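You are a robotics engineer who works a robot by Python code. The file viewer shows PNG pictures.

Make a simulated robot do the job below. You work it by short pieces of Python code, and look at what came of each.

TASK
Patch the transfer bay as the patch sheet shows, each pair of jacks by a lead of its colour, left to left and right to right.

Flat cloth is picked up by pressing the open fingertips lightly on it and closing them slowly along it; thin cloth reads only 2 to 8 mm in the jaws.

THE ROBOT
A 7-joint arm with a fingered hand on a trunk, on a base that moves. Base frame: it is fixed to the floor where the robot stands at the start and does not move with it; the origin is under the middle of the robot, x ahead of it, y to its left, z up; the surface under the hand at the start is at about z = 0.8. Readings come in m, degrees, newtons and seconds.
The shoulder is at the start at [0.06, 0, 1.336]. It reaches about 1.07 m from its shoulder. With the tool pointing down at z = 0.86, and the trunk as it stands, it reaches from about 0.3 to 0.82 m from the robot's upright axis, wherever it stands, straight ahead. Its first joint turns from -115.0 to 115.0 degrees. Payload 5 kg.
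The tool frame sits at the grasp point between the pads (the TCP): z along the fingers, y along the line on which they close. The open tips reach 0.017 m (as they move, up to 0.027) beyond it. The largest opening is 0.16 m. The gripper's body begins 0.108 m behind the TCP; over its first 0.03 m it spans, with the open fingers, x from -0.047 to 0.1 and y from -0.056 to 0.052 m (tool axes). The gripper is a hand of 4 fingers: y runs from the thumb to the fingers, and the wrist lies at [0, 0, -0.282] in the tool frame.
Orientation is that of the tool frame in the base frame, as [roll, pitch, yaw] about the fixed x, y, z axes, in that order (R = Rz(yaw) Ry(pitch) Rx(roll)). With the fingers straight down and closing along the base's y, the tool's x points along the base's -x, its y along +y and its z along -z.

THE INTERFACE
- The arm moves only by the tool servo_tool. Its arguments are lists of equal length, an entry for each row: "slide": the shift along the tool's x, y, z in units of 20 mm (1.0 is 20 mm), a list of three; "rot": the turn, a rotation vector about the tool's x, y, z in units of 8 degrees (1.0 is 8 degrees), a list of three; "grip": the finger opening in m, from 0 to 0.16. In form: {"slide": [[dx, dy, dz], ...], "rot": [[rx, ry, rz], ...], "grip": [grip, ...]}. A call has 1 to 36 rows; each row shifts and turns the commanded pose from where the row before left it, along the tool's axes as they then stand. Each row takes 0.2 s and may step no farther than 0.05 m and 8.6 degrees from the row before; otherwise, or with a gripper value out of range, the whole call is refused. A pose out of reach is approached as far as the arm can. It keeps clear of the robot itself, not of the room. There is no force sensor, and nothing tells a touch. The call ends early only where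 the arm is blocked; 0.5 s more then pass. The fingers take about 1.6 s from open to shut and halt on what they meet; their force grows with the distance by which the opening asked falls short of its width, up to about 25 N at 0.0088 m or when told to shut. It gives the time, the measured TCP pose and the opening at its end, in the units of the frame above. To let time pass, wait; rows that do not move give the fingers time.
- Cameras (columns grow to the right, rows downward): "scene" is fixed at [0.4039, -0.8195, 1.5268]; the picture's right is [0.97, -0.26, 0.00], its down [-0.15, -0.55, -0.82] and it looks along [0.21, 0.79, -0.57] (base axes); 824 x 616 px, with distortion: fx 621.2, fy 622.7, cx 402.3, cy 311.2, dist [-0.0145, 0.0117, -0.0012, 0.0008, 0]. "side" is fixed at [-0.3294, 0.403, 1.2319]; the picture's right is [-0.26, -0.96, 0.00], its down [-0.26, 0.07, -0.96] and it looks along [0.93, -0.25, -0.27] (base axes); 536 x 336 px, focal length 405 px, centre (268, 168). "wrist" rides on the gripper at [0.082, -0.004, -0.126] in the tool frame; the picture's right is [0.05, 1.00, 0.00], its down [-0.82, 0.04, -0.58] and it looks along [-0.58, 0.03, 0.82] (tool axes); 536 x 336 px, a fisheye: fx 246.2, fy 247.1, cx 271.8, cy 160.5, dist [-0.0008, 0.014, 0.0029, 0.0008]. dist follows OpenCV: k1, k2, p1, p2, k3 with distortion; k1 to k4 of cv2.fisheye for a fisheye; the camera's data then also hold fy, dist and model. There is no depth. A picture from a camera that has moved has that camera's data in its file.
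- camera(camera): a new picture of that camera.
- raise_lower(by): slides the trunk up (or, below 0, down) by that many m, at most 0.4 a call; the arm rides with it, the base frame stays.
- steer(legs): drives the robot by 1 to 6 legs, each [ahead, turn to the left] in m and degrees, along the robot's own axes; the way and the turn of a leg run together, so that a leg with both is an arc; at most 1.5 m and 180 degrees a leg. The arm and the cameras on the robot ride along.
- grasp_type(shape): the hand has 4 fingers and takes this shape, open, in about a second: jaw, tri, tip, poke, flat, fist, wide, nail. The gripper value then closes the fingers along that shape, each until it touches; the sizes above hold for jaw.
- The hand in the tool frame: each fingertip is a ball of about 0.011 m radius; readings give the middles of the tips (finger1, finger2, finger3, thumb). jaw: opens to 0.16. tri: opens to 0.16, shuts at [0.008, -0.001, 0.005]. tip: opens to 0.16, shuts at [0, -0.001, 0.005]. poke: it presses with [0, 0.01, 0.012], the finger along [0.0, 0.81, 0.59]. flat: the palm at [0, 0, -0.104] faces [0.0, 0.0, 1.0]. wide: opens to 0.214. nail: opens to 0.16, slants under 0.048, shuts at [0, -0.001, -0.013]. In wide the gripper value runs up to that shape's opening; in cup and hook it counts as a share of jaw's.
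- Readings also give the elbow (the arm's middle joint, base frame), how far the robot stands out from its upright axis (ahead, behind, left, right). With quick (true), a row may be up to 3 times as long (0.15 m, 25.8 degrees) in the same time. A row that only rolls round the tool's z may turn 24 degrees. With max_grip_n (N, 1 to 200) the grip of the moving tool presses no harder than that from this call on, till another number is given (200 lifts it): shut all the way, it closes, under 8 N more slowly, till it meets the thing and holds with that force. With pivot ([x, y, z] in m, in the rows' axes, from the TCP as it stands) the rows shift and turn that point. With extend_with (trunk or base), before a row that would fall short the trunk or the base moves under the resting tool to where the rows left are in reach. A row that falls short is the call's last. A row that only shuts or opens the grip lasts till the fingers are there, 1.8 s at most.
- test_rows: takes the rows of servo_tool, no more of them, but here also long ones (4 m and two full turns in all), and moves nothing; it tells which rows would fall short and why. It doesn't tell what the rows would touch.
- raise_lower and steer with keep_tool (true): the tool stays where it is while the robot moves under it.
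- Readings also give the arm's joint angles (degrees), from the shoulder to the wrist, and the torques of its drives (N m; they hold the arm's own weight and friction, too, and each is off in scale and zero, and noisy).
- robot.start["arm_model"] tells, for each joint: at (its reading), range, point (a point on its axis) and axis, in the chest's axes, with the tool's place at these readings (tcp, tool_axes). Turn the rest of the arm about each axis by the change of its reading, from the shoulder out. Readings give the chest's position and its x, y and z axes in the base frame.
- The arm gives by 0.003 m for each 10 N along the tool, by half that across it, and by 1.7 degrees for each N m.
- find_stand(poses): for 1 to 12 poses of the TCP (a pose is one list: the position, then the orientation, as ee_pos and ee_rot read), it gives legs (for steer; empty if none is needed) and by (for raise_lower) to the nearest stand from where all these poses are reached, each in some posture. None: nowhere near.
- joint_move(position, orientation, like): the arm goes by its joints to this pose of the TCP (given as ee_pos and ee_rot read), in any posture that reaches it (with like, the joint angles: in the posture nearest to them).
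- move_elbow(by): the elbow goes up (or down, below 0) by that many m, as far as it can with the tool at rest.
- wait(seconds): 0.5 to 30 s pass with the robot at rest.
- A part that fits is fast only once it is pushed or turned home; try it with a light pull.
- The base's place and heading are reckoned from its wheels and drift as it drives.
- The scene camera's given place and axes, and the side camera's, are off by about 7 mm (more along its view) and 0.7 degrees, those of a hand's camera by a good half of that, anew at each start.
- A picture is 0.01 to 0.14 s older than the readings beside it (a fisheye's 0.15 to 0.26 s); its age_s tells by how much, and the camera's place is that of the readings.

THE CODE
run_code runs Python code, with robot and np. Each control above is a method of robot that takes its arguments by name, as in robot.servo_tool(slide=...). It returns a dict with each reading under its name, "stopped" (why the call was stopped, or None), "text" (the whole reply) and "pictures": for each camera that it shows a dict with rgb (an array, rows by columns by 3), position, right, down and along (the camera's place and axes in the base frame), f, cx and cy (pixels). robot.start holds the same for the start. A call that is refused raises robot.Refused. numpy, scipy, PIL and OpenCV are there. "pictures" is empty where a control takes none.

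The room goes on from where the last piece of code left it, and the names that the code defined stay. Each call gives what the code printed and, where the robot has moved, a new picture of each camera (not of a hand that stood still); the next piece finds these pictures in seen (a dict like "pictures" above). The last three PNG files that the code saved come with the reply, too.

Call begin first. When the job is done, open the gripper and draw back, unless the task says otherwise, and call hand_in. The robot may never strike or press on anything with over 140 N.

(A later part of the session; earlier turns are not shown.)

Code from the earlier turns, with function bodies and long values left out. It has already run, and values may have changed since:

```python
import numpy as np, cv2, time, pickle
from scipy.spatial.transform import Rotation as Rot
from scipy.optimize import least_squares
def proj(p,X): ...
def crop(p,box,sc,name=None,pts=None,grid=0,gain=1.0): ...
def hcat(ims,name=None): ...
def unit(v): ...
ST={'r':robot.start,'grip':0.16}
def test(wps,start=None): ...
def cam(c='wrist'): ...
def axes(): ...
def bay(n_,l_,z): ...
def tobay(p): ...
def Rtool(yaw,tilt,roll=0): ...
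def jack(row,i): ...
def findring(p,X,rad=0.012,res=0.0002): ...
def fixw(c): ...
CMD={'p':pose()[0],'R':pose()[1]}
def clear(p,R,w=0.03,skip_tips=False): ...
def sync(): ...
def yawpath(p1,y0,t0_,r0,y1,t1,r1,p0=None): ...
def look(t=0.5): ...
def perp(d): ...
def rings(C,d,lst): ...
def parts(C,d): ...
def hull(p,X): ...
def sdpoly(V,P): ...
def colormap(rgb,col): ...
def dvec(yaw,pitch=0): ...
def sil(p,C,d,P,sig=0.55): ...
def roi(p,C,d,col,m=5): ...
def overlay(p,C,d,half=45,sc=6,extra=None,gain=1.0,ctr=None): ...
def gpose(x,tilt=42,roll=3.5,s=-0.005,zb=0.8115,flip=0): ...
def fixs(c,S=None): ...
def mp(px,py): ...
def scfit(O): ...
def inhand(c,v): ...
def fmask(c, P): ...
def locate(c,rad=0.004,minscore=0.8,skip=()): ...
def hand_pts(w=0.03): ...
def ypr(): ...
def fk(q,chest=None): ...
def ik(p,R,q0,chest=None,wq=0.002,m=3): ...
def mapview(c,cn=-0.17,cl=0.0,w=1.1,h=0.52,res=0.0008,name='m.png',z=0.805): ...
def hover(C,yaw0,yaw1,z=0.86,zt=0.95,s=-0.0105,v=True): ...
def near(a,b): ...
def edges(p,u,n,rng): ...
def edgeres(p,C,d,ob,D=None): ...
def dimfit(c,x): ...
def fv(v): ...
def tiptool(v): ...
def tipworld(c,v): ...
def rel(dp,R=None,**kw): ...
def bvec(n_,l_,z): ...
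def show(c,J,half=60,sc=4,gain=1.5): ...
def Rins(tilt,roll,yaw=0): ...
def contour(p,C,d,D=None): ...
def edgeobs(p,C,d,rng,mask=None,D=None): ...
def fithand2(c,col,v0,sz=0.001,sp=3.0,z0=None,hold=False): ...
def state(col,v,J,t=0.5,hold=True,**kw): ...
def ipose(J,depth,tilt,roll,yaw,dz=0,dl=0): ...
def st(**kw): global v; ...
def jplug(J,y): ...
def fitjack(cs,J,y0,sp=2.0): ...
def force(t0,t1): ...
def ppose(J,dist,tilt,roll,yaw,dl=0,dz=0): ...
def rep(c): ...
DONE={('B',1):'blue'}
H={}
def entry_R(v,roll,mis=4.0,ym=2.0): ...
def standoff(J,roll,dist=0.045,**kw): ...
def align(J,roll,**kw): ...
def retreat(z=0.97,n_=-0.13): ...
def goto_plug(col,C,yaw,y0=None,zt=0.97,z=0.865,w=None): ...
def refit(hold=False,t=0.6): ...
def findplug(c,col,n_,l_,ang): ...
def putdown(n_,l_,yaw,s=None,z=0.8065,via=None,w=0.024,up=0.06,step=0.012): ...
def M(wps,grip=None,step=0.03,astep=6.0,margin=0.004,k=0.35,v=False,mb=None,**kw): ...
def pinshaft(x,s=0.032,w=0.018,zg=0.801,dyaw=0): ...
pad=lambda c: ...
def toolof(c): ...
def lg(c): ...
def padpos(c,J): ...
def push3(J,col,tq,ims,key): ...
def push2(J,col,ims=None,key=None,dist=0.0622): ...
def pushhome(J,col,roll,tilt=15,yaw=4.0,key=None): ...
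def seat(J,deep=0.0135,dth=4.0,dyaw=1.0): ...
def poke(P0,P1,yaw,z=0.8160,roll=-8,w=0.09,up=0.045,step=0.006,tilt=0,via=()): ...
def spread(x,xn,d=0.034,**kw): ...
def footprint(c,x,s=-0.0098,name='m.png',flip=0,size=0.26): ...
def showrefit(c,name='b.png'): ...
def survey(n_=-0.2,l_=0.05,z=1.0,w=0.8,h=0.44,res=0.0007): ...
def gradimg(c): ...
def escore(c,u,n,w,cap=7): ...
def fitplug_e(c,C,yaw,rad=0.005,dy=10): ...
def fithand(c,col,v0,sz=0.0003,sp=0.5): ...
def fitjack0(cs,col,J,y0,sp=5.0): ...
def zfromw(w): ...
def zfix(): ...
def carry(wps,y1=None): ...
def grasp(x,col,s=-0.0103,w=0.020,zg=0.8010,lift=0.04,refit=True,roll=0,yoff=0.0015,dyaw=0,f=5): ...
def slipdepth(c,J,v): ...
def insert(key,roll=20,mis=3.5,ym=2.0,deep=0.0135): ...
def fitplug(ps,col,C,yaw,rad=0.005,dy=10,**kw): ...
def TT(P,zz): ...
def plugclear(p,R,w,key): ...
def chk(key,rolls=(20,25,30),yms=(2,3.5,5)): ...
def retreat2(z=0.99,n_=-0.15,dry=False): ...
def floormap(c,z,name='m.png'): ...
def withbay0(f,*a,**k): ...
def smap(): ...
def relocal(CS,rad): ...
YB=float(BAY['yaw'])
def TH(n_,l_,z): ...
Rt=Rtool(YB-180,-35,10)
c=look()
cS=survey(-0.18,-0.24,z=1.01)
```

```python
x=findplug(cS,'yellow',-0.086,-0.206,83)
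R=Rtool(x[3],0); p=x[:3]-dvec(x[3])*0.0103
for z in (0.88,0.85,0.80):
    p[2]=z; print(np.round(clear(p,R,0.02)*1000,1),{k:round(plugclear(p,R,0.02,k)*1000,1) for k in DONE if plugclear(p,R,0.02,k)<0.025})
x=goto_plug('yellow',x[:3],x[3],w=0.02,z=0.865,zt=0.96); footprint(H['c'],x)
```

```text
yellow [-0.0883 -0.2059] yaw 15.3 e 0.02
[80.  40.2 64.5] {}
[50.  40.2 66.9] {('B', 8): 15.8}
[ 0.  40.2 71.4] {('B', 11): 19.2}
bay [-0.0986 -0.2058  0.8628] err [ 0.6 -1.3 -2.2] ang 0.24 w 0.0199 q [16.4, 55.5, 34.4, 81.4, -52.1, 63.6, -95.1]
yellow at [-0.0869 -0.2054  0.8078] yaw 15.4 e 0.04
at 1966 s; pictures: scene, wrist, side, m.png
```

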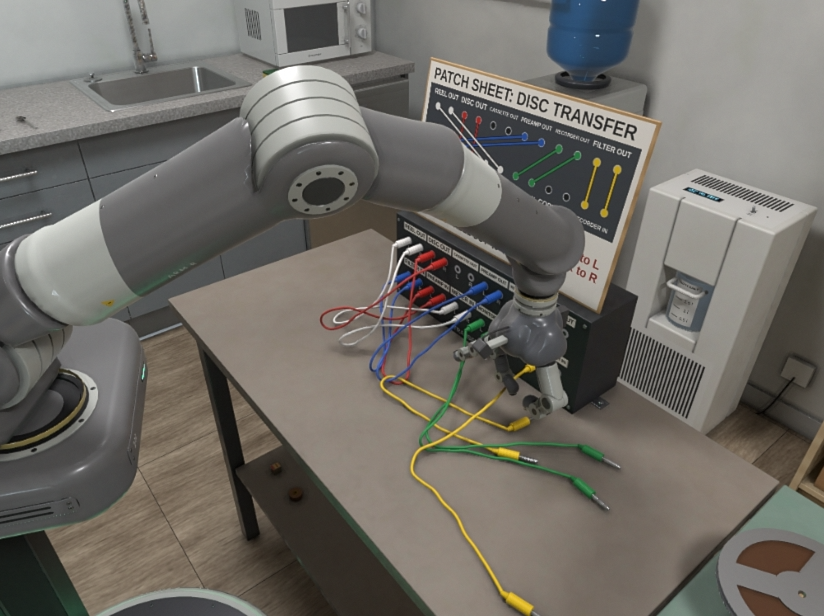

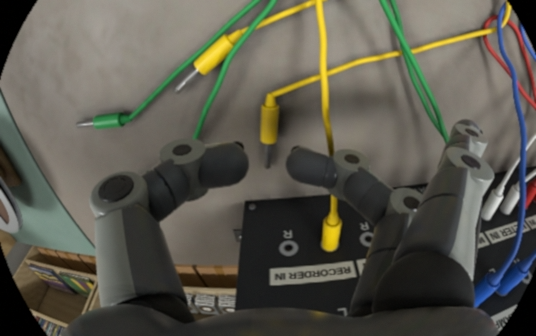

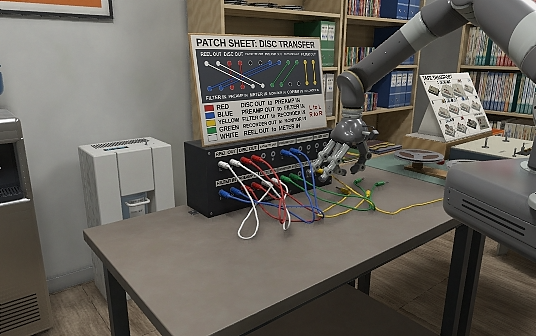

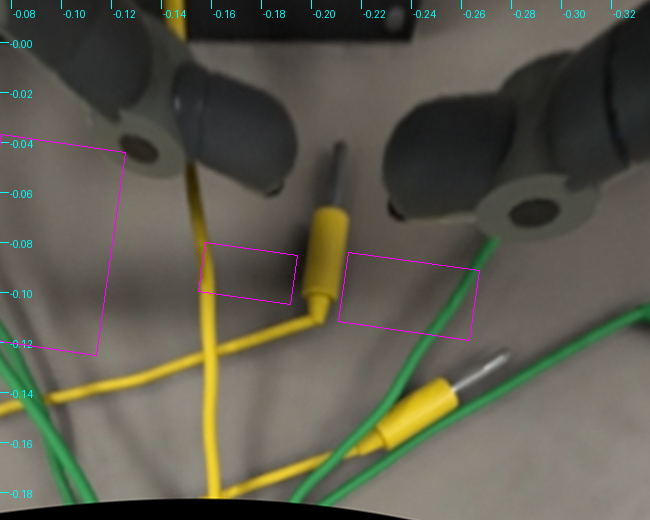

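```python
ok=grasp(x,'yellow')
if ok: ok=carry([(-0.125,-0.21,0.87,YB-4),(-0.135,-0.205,0.905,YB)]); chk(('B',12),(20,),(2,2.5))
```

```text
refit [-0.9 -0.1] 0.2 0.05
z down 0.8019 shut 0.8035  w 0.0074 0.0072 z0 -5.9 q [15.7, 57.3, 33.9, 81.8, -53.2, 61.1, -93.1]
in hand [-8.69 -0.89 -5.77 -0.01 -0.08] tip [-53.9  -0.9  -5.7] 0.85
bay [-0.1367 -0.2038  0.9052] err [-2.   0.4  0.2] ang 0.25 w 0.0044 q [22.2, 48.3, 39.0, 90.6, -52.8, 63.2, -101.1]
refit [-8.55 -0.42 -5.46 -0.23 -0.85] tip [-53.7  -0.6  -4.8] e 0.70 w 0.0044
tip moved 1.0 mm
20 2 [ 4.  20.   2.1] [[43.0, 8.0, 25.3], [41.6, 6.2, 25.4], [38.9, 2.7, 28.2]]
20 2.5 [ 4.  20.   2.6] [[42.9, 8.0, 25.3], [41.5, 7.1, 25.4], [38.8, 3.5, 28.2]]
at 1977 s; pictures: scene, wrist, side, a.png, d.png
```

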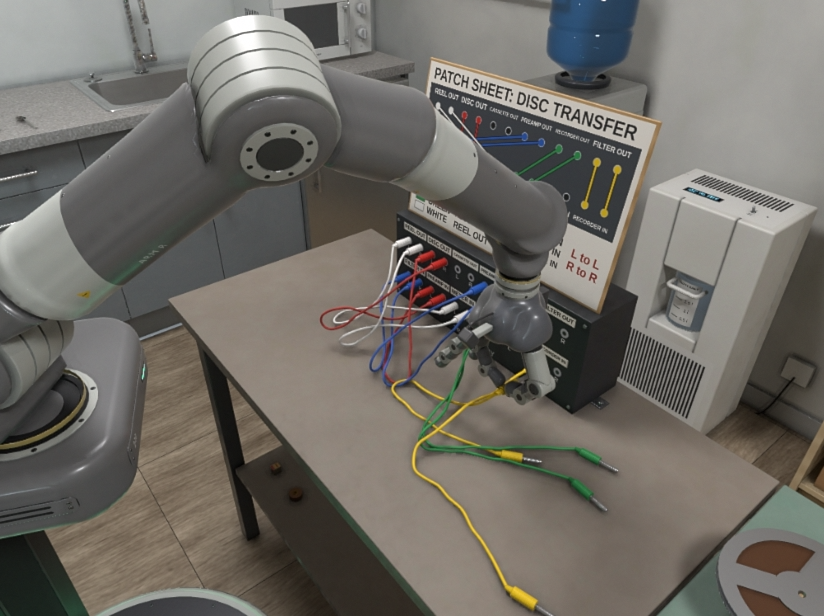

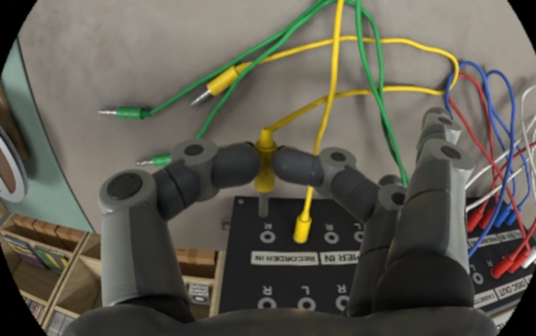

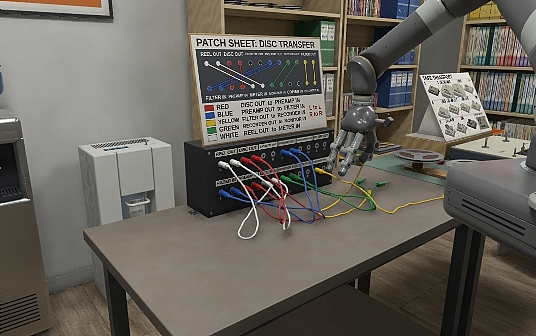

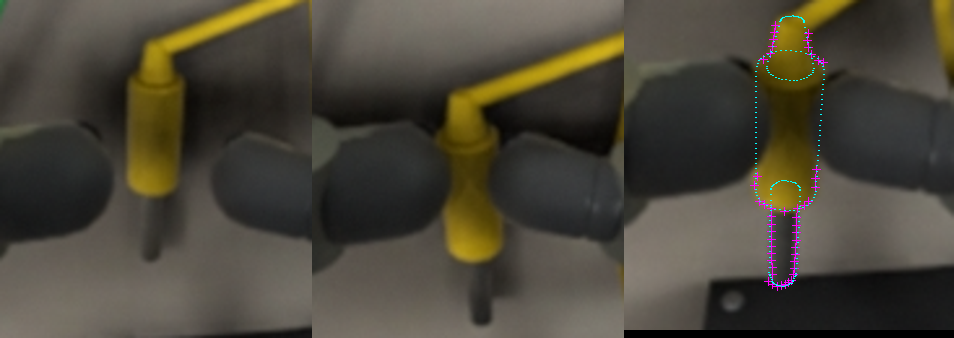

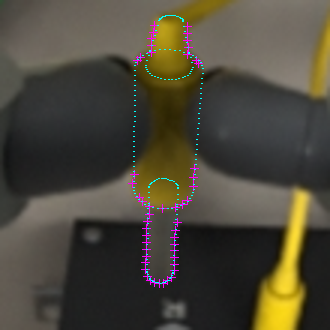

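```python
ok=insert(('B',12),roll=20,ym=2.3,deep=0.0135)
```

```text
bay [-0.0985 -0.1969  0.8594] err [ 0.1 -0.6 -0.9] ang 0.18 w 0.0044 q [29.7, 63.7, 46.4, 78.2, -43.3, 66.0, -119.9]
tip [[-15.4, 1.2, 2.8], [-8.2, 1.2, -0.4], [-4.3, 0.9, 0.7], [-0.9, -0.3, -0.6], [2.8, 0.3, -0.9]] [ 6.7 -0.1 -0.3] v [-8.61 -0.47 -5.62 -0.01 -0.47] rings 1
entered: F [ 0.6 -2.2 -0.2] slip -0.8 depth 7.4
seat: F [ 3.2 -2.1 -1.3] slip -0.2 depth 8.3 off [ 0.6 -1.4 -4.1] clear 6.2
seat: F [ 5.8  0.7 -0.9] slip 3.8 depth 7.6 off [ 1.  -2.4 -2.6] clear 3.0
SEATED
at 1992 s; pictures: scene, wrist, side, b.png
```

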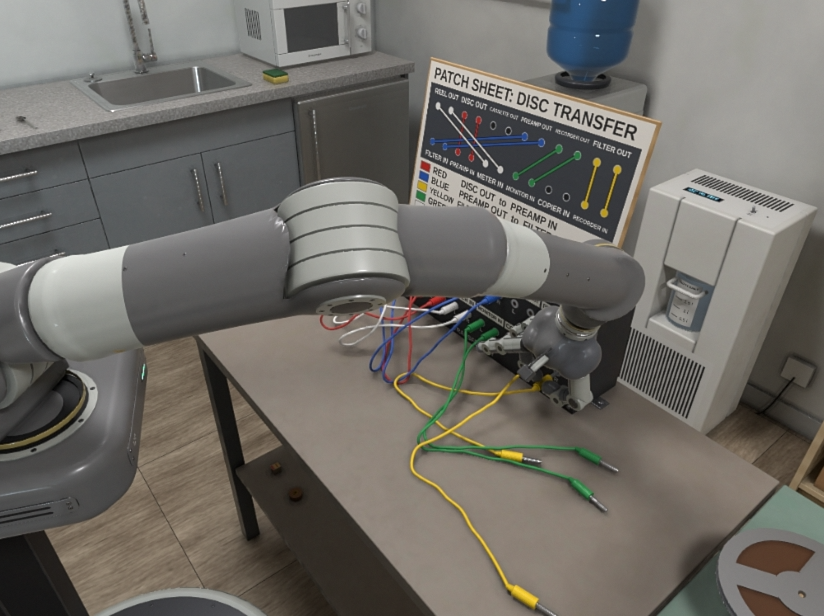

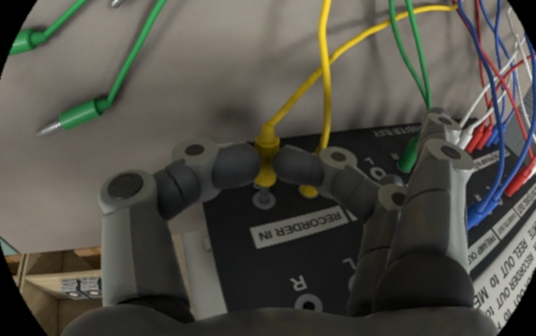

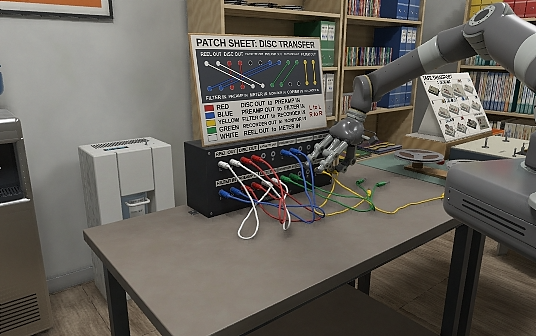

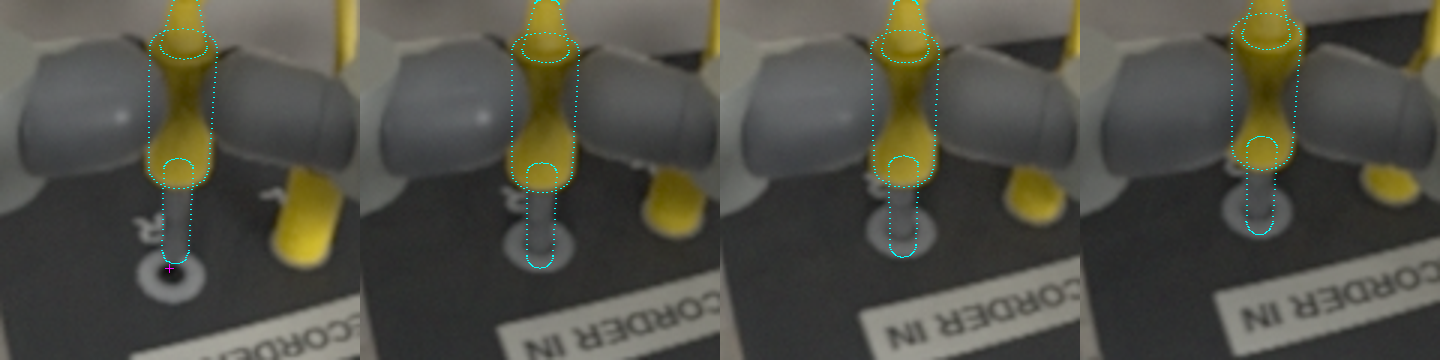

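```python
def locate(c,rad=0.004,minscore=0.8,skip=()):
    O=[]
    for row in 'TB':
        for i in range(1,13):
            if (row,i) in skip or (row,i) in DONE: continue
            X=jack(row,i); uv=proj(c,X)[0]
            if not(25<uv[0]<510 and 12<uv[1]<315): continue
            dd=X-c['position']
            if unit(dd)@axes()[0]<0.3: continue
            u,s=findring(c,X,rad)
            if s>minscore: O.append((X,u))
    if len(O)<1: c['nring']=len(O); return c
    X=np.array([o[0] for o in O]); U=np.array([o[1] for o in O]); p0,R0_=c['tp2'].copy(),c['tR2'].copy()
    def mk(x):
        q=dict(c); q['tp2']=p0+x[:3]; q['tR2']=R0_@Rot.from_rotvec(x[3:]).as_matrix(); return fixw(q)
    s=least_squares(lambda x:np.r_[(proj(mk(x),X)-U).ravel()/0.2,x[:3]/0.0007,x[3:]/0.0015],np.zeros(6),loss='soft_l1',x_scale=0.001)
    q=mk(s.x); q['nring']=len(O); q['dloc']=s.x; q['rms']=np.sqrt(np.mean((proj(q,X)-U)**2)); return q
c=locate(look()); print(c['nring'],c.get('dloc'))
dl,dep,C_,d_=slipdepth(c,jack('B',12),H['v']); print(dl,dep)
ok=pushhome(jack('B',12),'yellow',20,key=('B',12)); print(ok)
```

```text
2 [-0.0003 -0.0003  0.0002 -0.0014 -0.0003  0.0006]
0.00375 0.007580954764076598
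released: depth 6.7 yaw 1.0 e 0.25
start: pad [-57.7   0.2  -0.2] F [ 1.7 -0.   0.5] w 0.0004
push (pad,F,w) [(-50.4, 10.5, 0.0004), (-41.1, 9.1, 0.0005), (-40.2, 18.5, 0.0004), (-39.5, 23.8, 0.001)] lat [-0.8 -0.3]
final depth 29.4 e 0.24
True
at 2014 s; pictures: scene, wrist, side, c.png
```

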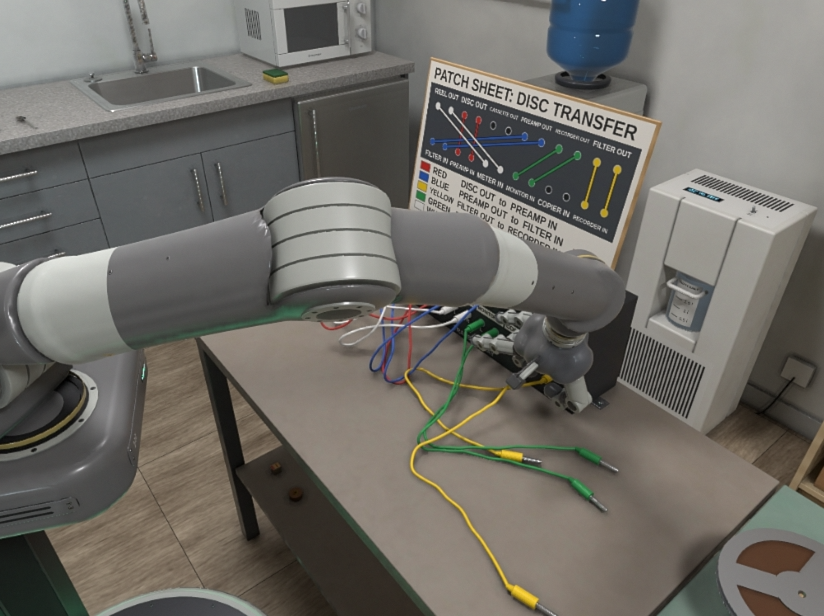

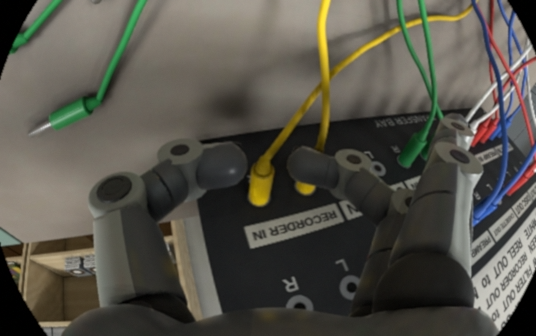

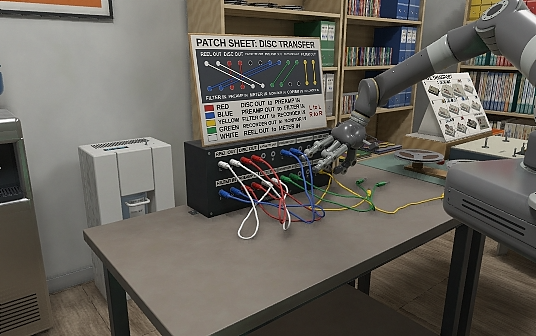

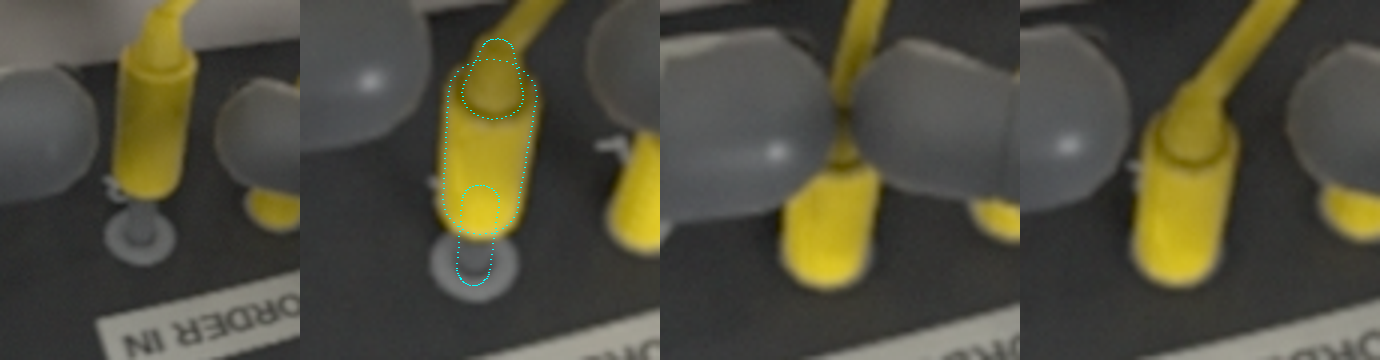

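```python
retreat(z=0.99); cS=survey(-0.18,-0.26,z=1.01); mapview(cS,-0.16,-0.24,0.5,0.40,0.0004)
```

```text
at 2022 s; pictures: scene, wrist, side, m.png
```

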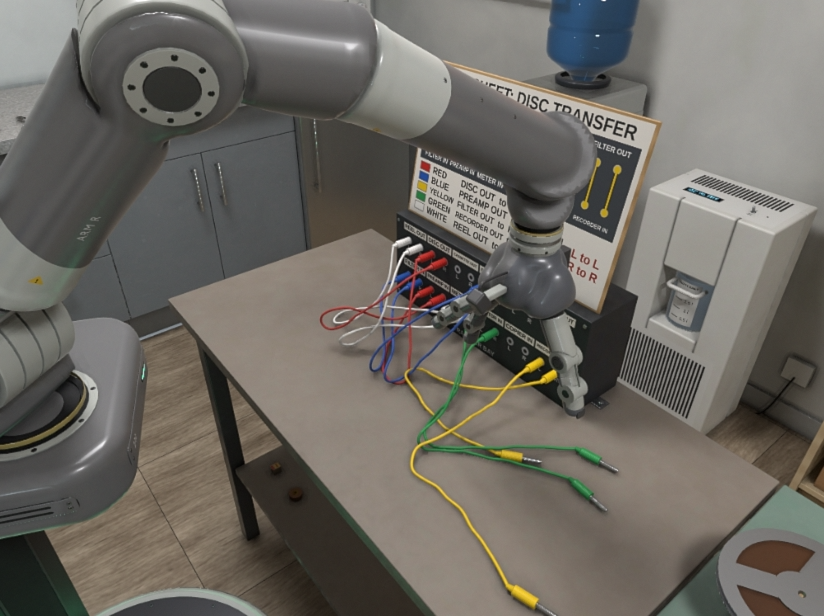

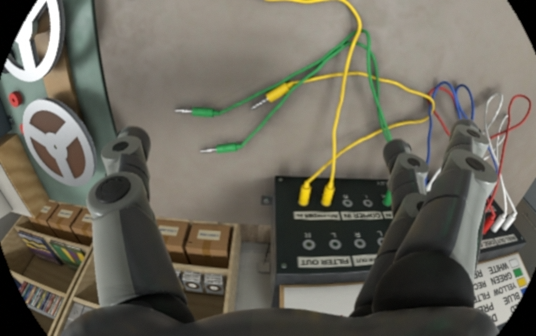

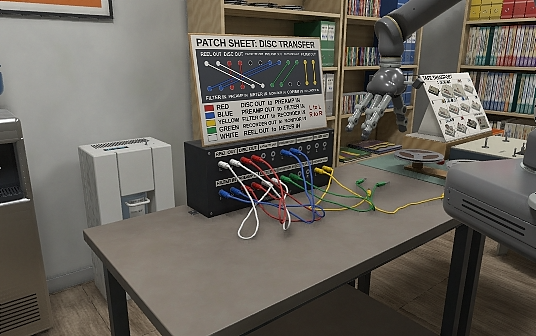

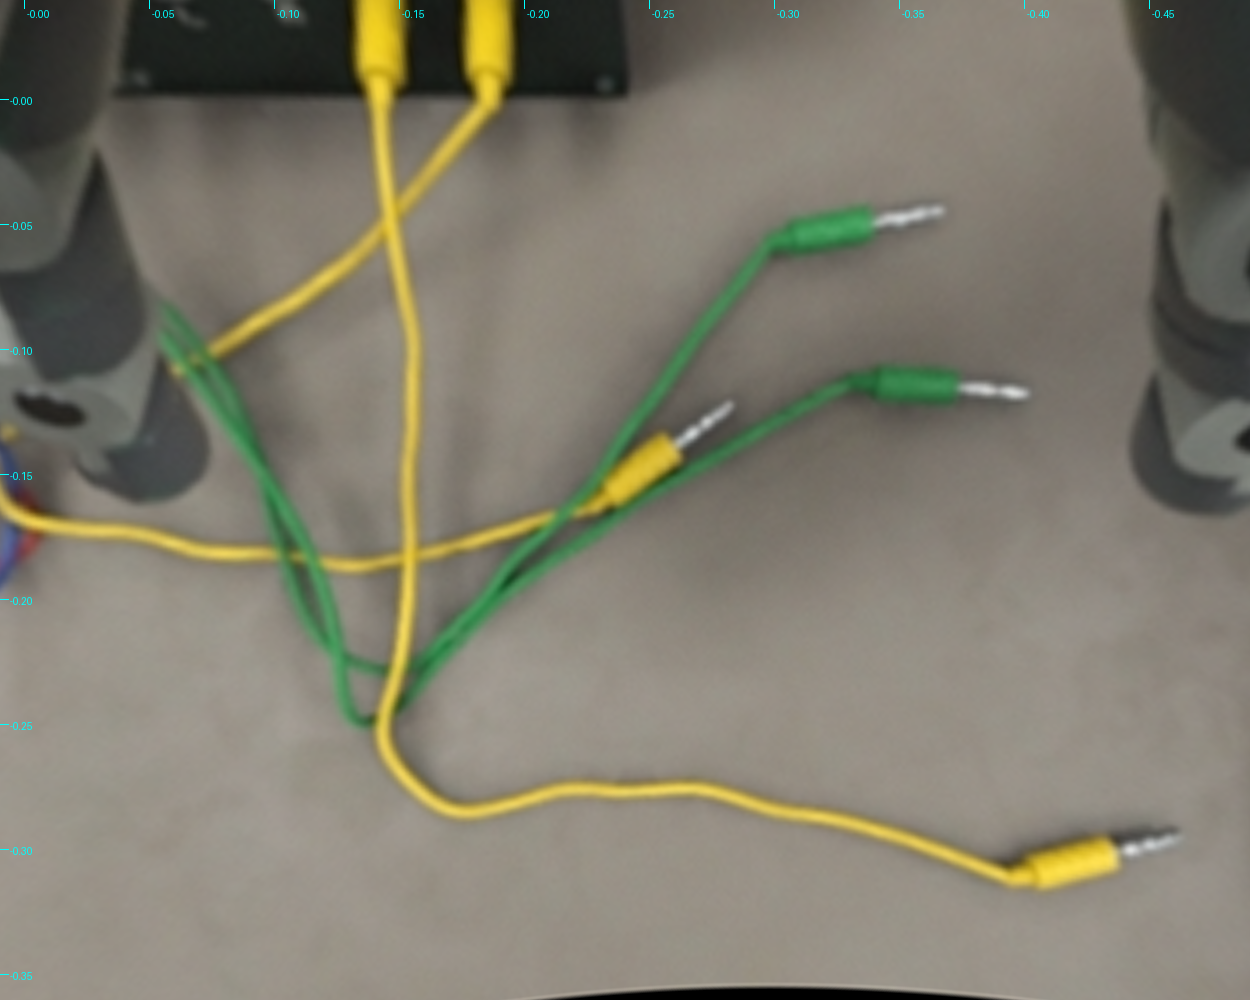

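```python
x=findplug(cS,'green',-0.052,-0.322,9); yw=x[3]-12
R=Rtool(yw,0); p=x[:3]-dvec(x[3])*0.0103
for z in (0.95,0.865,0.80):
    p[2]=z; print(np.round(clear(p,R,0.02)*1000,1),{k:round(plugclear(p,R,0.02,k)*1000,1) for k in DONE if plugclear(p,R,0.02,k)<0.025})
p0=CMD['p'].copy(); P=p.copy(); P[2]=0.95; P2=p.copy(); P2[2]=0.865
W=yawpath(bay(-0.18,-0.34,0.97),YB,0,0,yw,0,0,p0=p0)+[(bay(-0.06,-0.335,0.93),R),(P2,R)]
print(test(W,(CMD['p'],CMD['R']))['text'][:30]); M(W,grip=0.02,max_grip_n=200,v=True); H['yaw']=yw
c=look(0.8); x,e=fitplug([c],'green',x[:3],x[3]); print(tobay(x[:3]),x[3],e); footprint(c,x,flip=-12)
```

```text
green [-0.0536 -0.3214] yaw -56.1 e 0.04
[150.   31.3  32.1] {}
[65.  28.2 42.6] {}
[ 0.  26.8 54.6] {}
every row is in reach
fingerti
bay [-0.0552 -0.3102  0.8651] err [-0.2  1.1  0.1] ang 0.11 w 0.0205 q [11.7, 63.2, 21.5, 58.3, -42.2, 72.9, -32.7]
[-0.0539 -0.3219  0.8078] -53.27142235585799 0.04622119176950562
at 2029 s; pictures: scene, wrist, side, m.png
```

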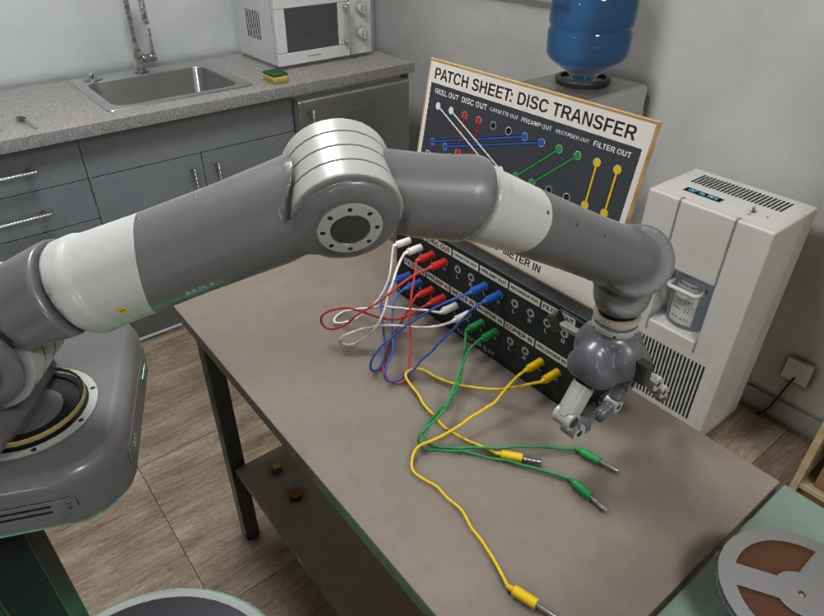

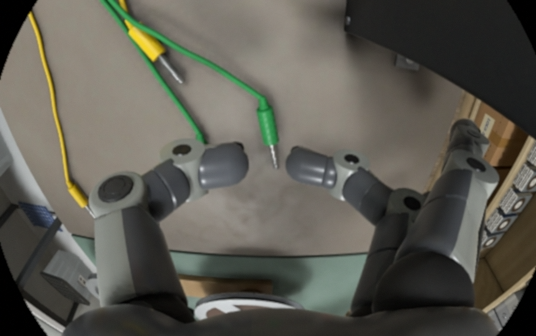

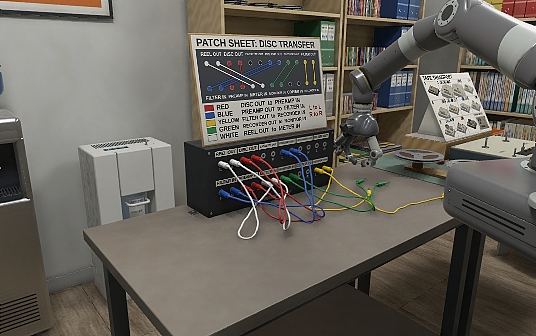

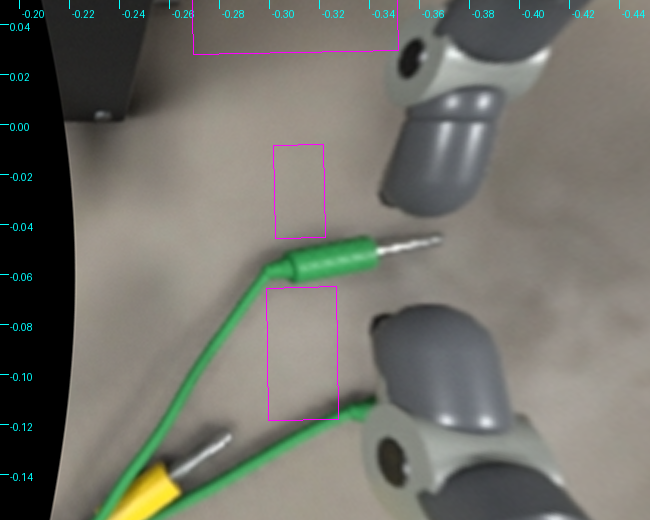

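```python
ok=grasp(x,'green',dyaw=-13)
if ok: ok=carry([(-0.16,-0.315,0.88,-66),(-0.20,-0.25,0.96,-30),(-0.19,-0.16,0.99,10),(-0.16,-0.095,0.99,YB)]); chk(('T',9),(20,),(2,2.5))
hcat([crop(cam('scene'),(380,270,640,530),3),crop(cam('side'),(260,120,400,240),6)],'s.png')
```

```text
refit [-0.1  0.1] -0.5 0.09
z down 0.8009 shut 0.8034  w 0.0067 0.0059 z0 -5.4 q [11.5, 65.3, 20.9, 57.9, -41.4, 70.7, -33.8]
in hand [-9.27 -0.79 -5.28  0.09 -0.08] tip [-54.5  -0.7  -5.2] 0.59
bay [-0.161  -0.0986  0.9912] err [ 0.5 -3.7  1.2] ang 0.09 w 0.0048 q [20.6, 36.7, 46.9, 98.7, -49.6, 68.5, -94.6]
refit [-9.73 -0.7  -5.4   0.06 -0.63] tip [-54.9  -0.7  -4.9] e 1.14 w 0.0048
tip moved 0.6 mm
20 2 [ 3.9 20.   1.9] [[123.3, 10.0, 26.4], [121.9, 6.8, 23.9], [119.1, 3.3, 21.7]]
20 2.5 [ 3.9 20.   2.4] [[123.2, 10.8, 27.1], [121.8, 7.7, 24.6], [119.0, 4.1, 22.4]]
at 2045 s; pictures: scene, wrist, side, a.png, d.png, s.png
```

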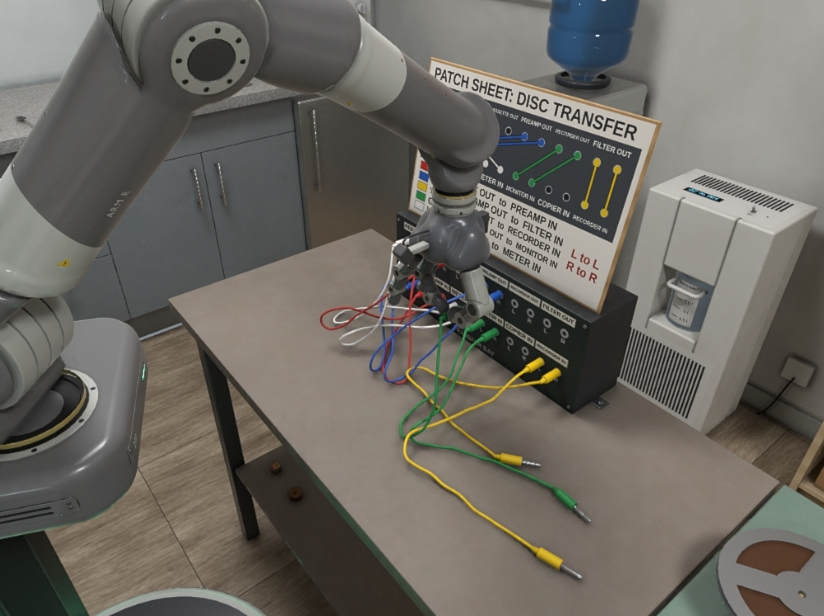

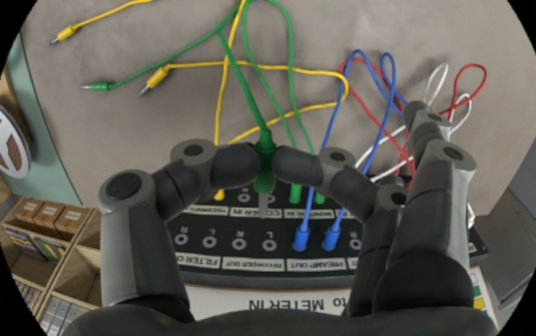

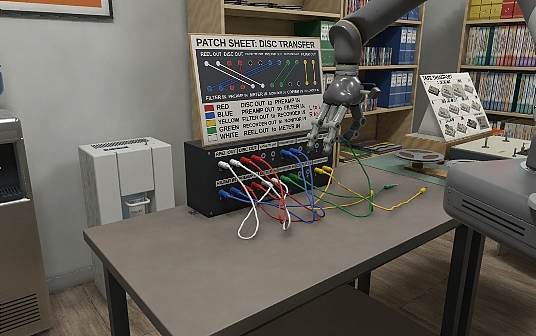

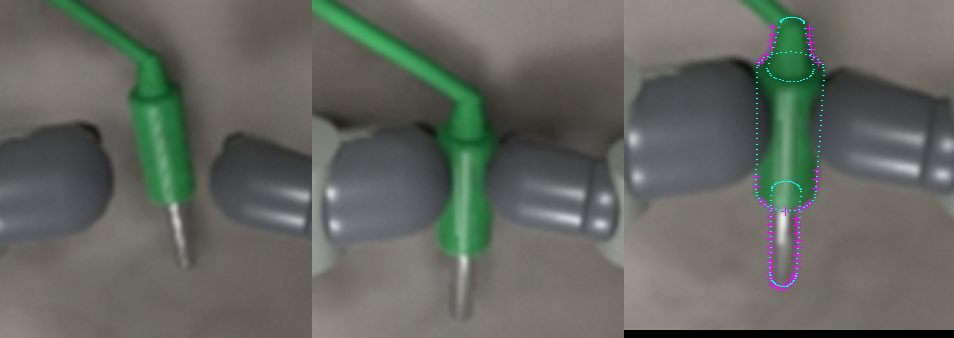

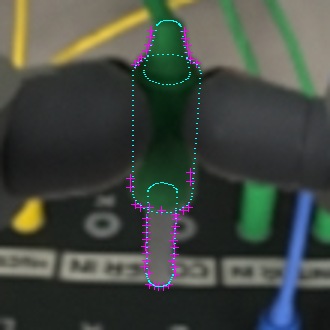

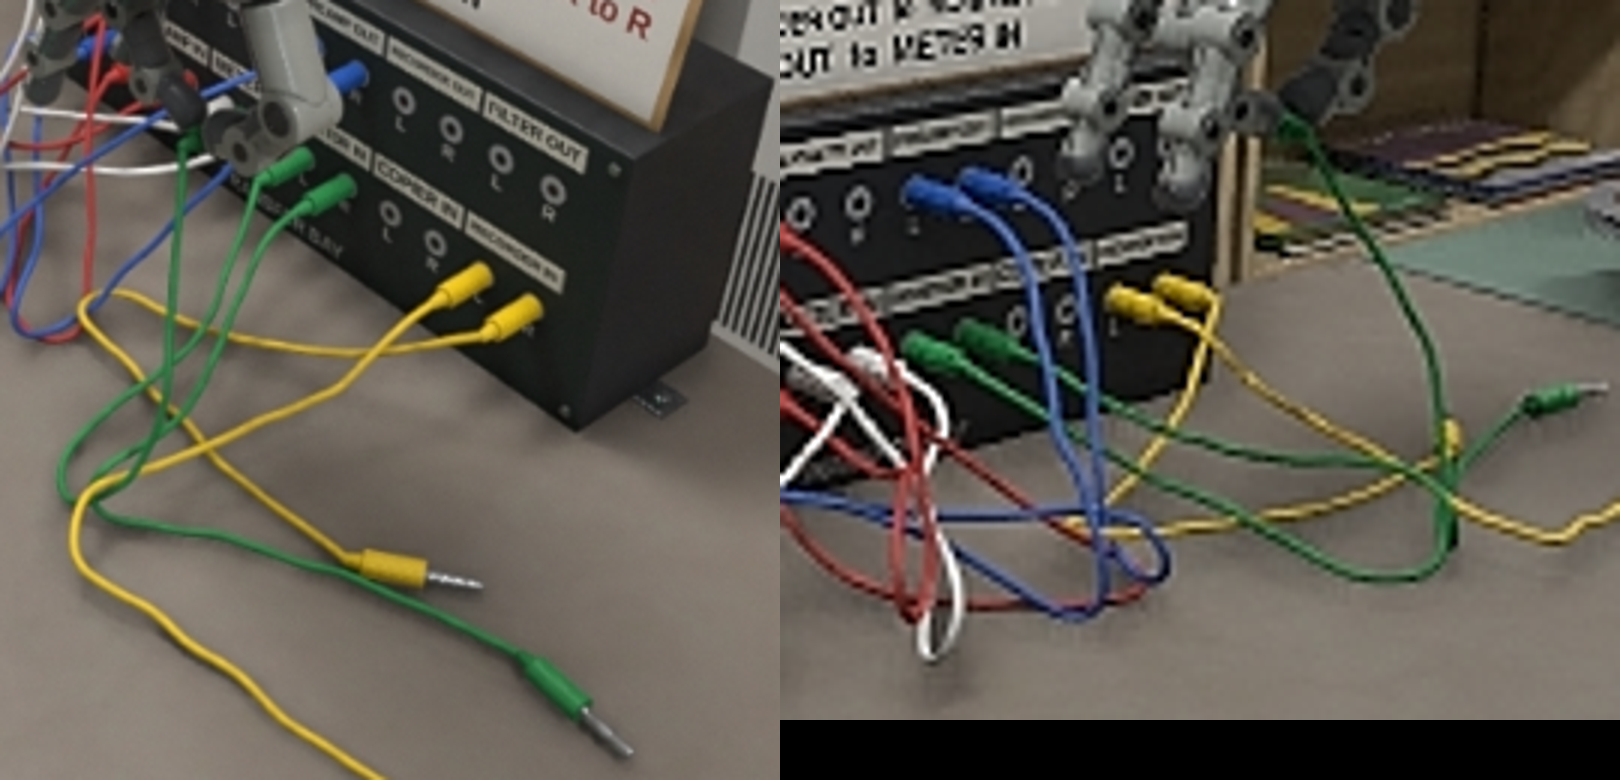

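```python
ok=insert(('T',9),roll=20,ym=2.3)
```

```text
bay [-0.0969 -0.0876  0.941 ] err [1.8 1.7 0.3] ang 0.16 w 0.0048 q [26.2, 53.7, 51.7, 87.1, -40.7, 64.9, -108.0]
tip [[-13.1, 0.3, -0.1], [-9.8, 0.1, 1.0], [-4.0, -0.9, -0.1], [-1.1, -0.0, -0.1], [2.4, 0.3, -0.1]] [ 6.6  0.4 -0.2] v [-9.75 -0.6  -5.34 -0.09 -0.37] rings 3
entered: F [-0.2 -0.6  0.1] slip 0.5 depth 6.1
seat: F [ 3.8 -0.1 -0.3] slip -0.2 depth 9.4 off [ 0.2 -0.5 -4.2] clear 6.5
seat: F [ 4.3  1.5 -0.6] slip 1.0 depth 11.4 off [ 0.6 -1.5 -2.4] clear 3.3
SEATED
at 2060 s; pictures: scene, wrist, side, b.png
```

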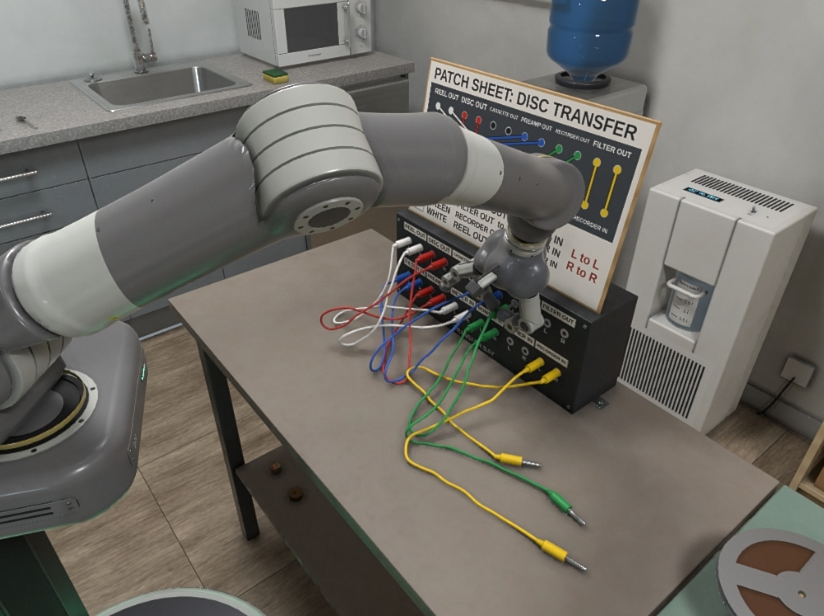

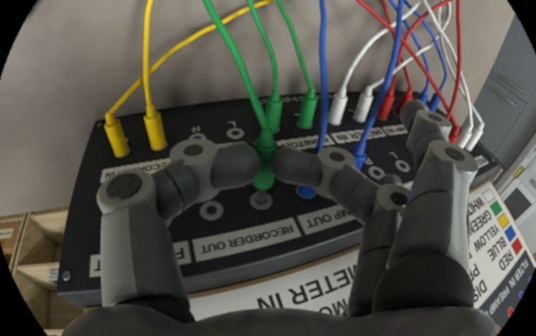

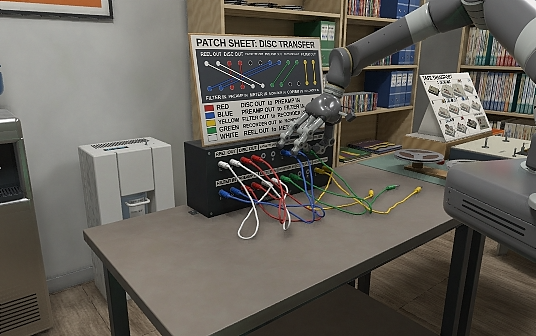

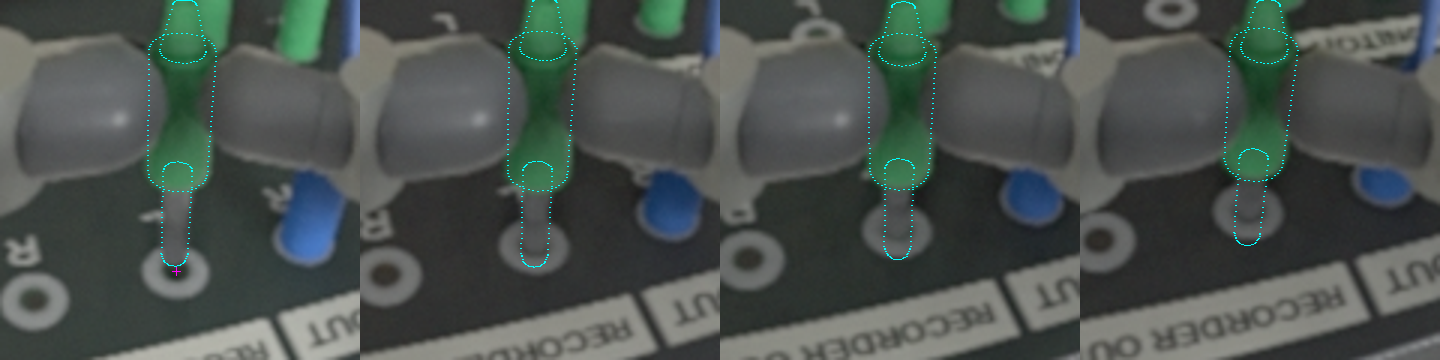

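```python
ok=pushhome(jack('T',9),'green',20,key=('T',9)); print(ok)
if ok:
    retreat(z=1.02); cS=survey(-0.22,-0.28,z=1.02); mapview(cS,-0.18,-0.26,0.5,0.40,0.0004)
```

```text
released: depth 9.0 yaw 0.4 e 0.30
start: pad [-55.2   1.5   0.3] F [2.  0.8 0. ] w 0.0006
push (pad,F,w) [(-49.8, 10.4, 0.0009), (-40.2, 7.4, 0.0009), (-39.4, 14.9, 0.0012), (-39.1, 21.2, 0.0016)] lat [ 0.1 -0.2]
final depth 29.4 e 0.31
True
at 2089 s; pictures: scene, wrist, side, c.png, m.png
```

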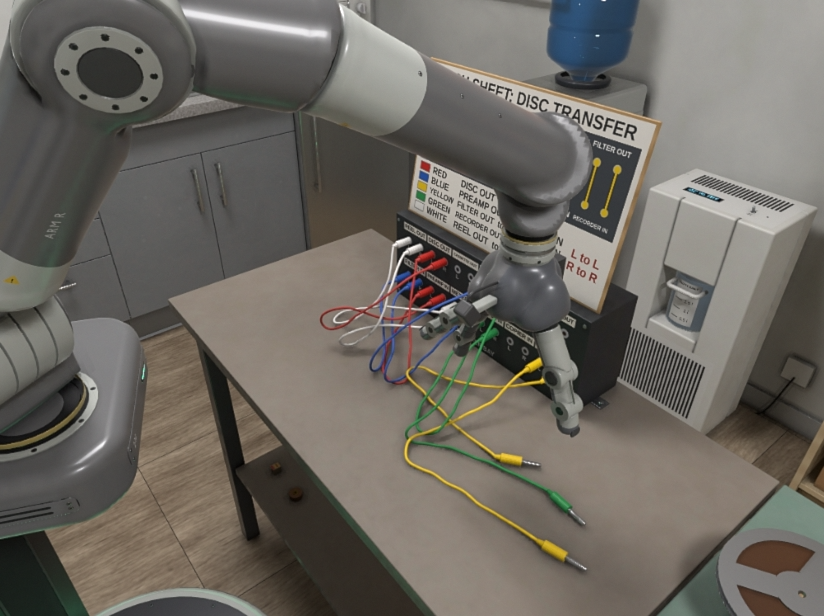

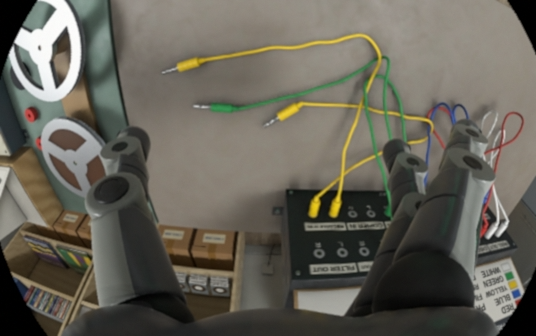

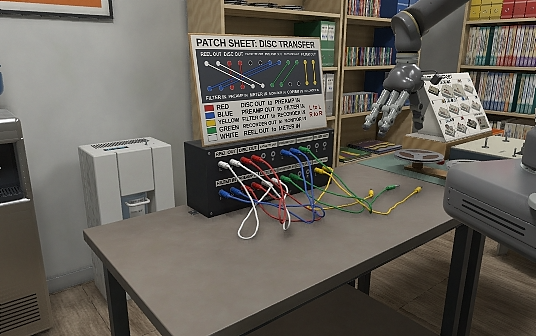

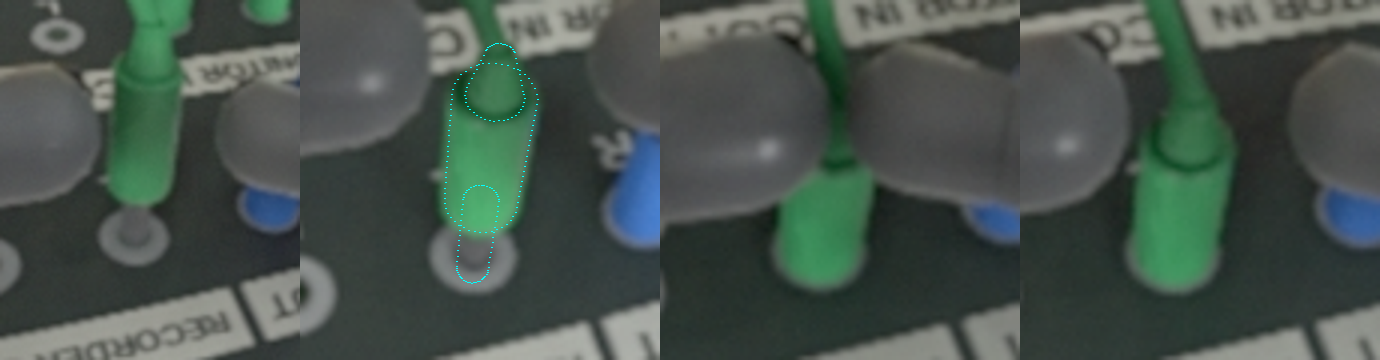

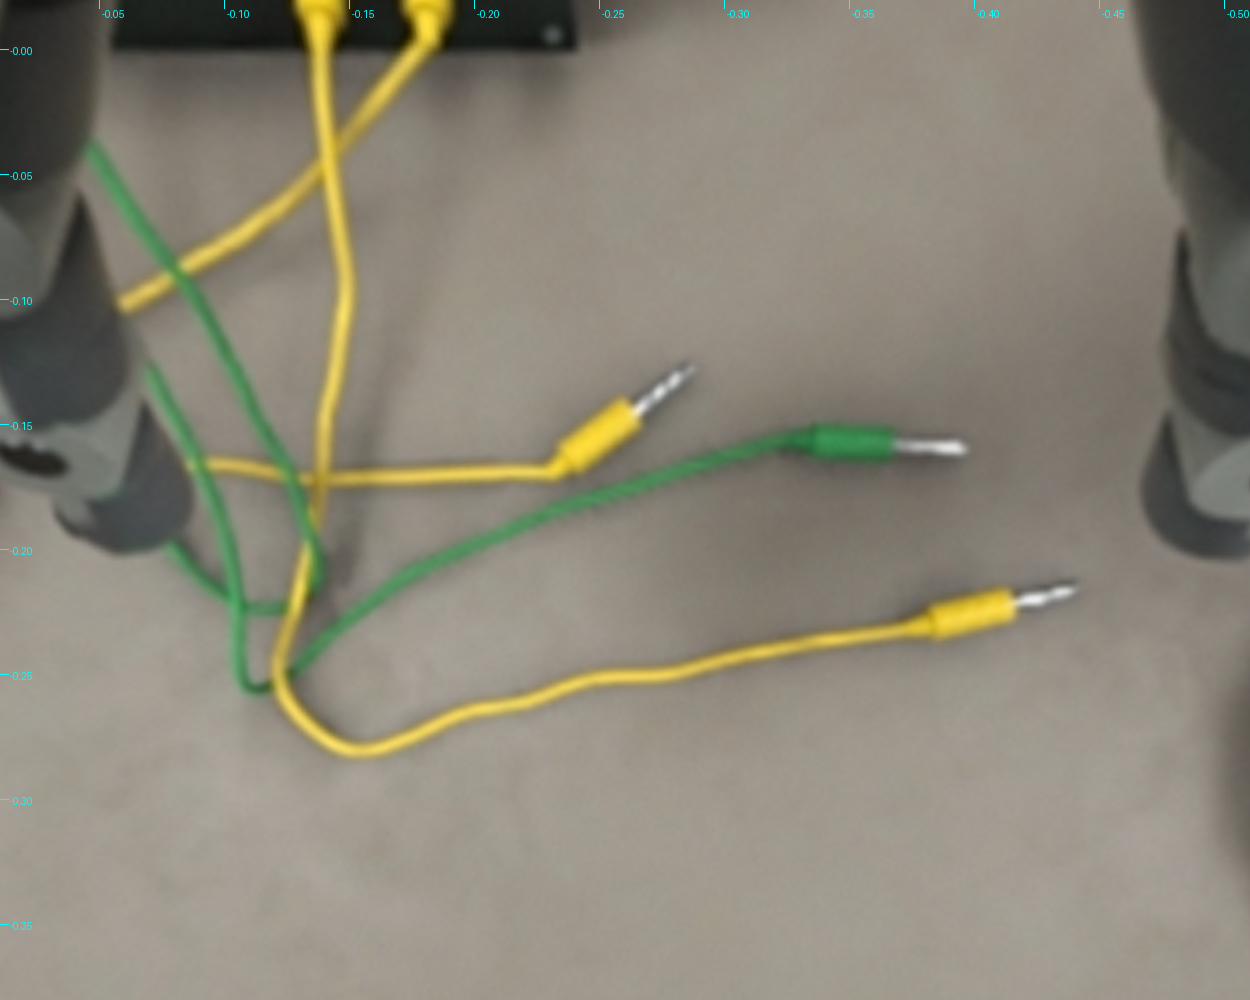

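```python
x=findplug(cS,'green',-0.157,-0.351,-3)
x=goto_plug('green',x[:3],x[3],w=0.02,z=0.865,zt=0.96)
ok=grasp(x,'green',s=-0.011)
if ok: ok=carry([(-0.18,-0.32,0.89,-60),(-0.20,-0.25,0.97,-20),(-0.16,-0.13,0.99,YB)]); chk(('T',10),(20,),(2,2.5))
```

```text
green [-0.1578 -0.3495] yaw -69.8 e 0.05
bay [-0.1562 -0.3378  0.8656] err [0.5 1.5 0.6] ang 0.17 w 0.0201 q [22.0, 52.1, 22.4, 81.3, -38.7, 59.8, -29.0]
green at [-0.1566 -0.3513  0.8078] yaw -68.8 e 0.05
refit [-0.5 -0.2] 0.4 0.06
z down 0.8004 shut 0.8031  w 0.0063 0.0050 z0 -5.2 q [22.1, 54.5, 22.5, 81.0, -39.7, 57.5, -29.0]
in hand [-9.2  -0.63 -5.06  0.46  0.06] tip [-54.4  -0.3  -5.1] 0.46
bay [-0.1612 -0.1297  0.9892] err [-1.2 -0.2 -0.8] ang 0.22 w 0.0046 q [23.3, 37.7, 46.8, 97.6, -50.8, 69.2, -97.5]
refit [-9.55 -0.64 -5.33  0.15  0.62] tip [-54.7  -0.5  -5.8] e 1.41 w 0.0046
tip moved 0.8 mm
20 2 [ 3.2 20.   1.7] [[123.5, 9.6, 25.8], [122.1, 6.4, 23.3], [119.3, 2.9, 21.1]]
20 2.5 [ 3.2 20.   2.2] [[123.4, 10.4, 26.5], [122.0, 7.3, 24.0], [119.2, 3.7, 21.8]]
at 2112 s; pictures: scene, wrist, side, a.png, d.png
```

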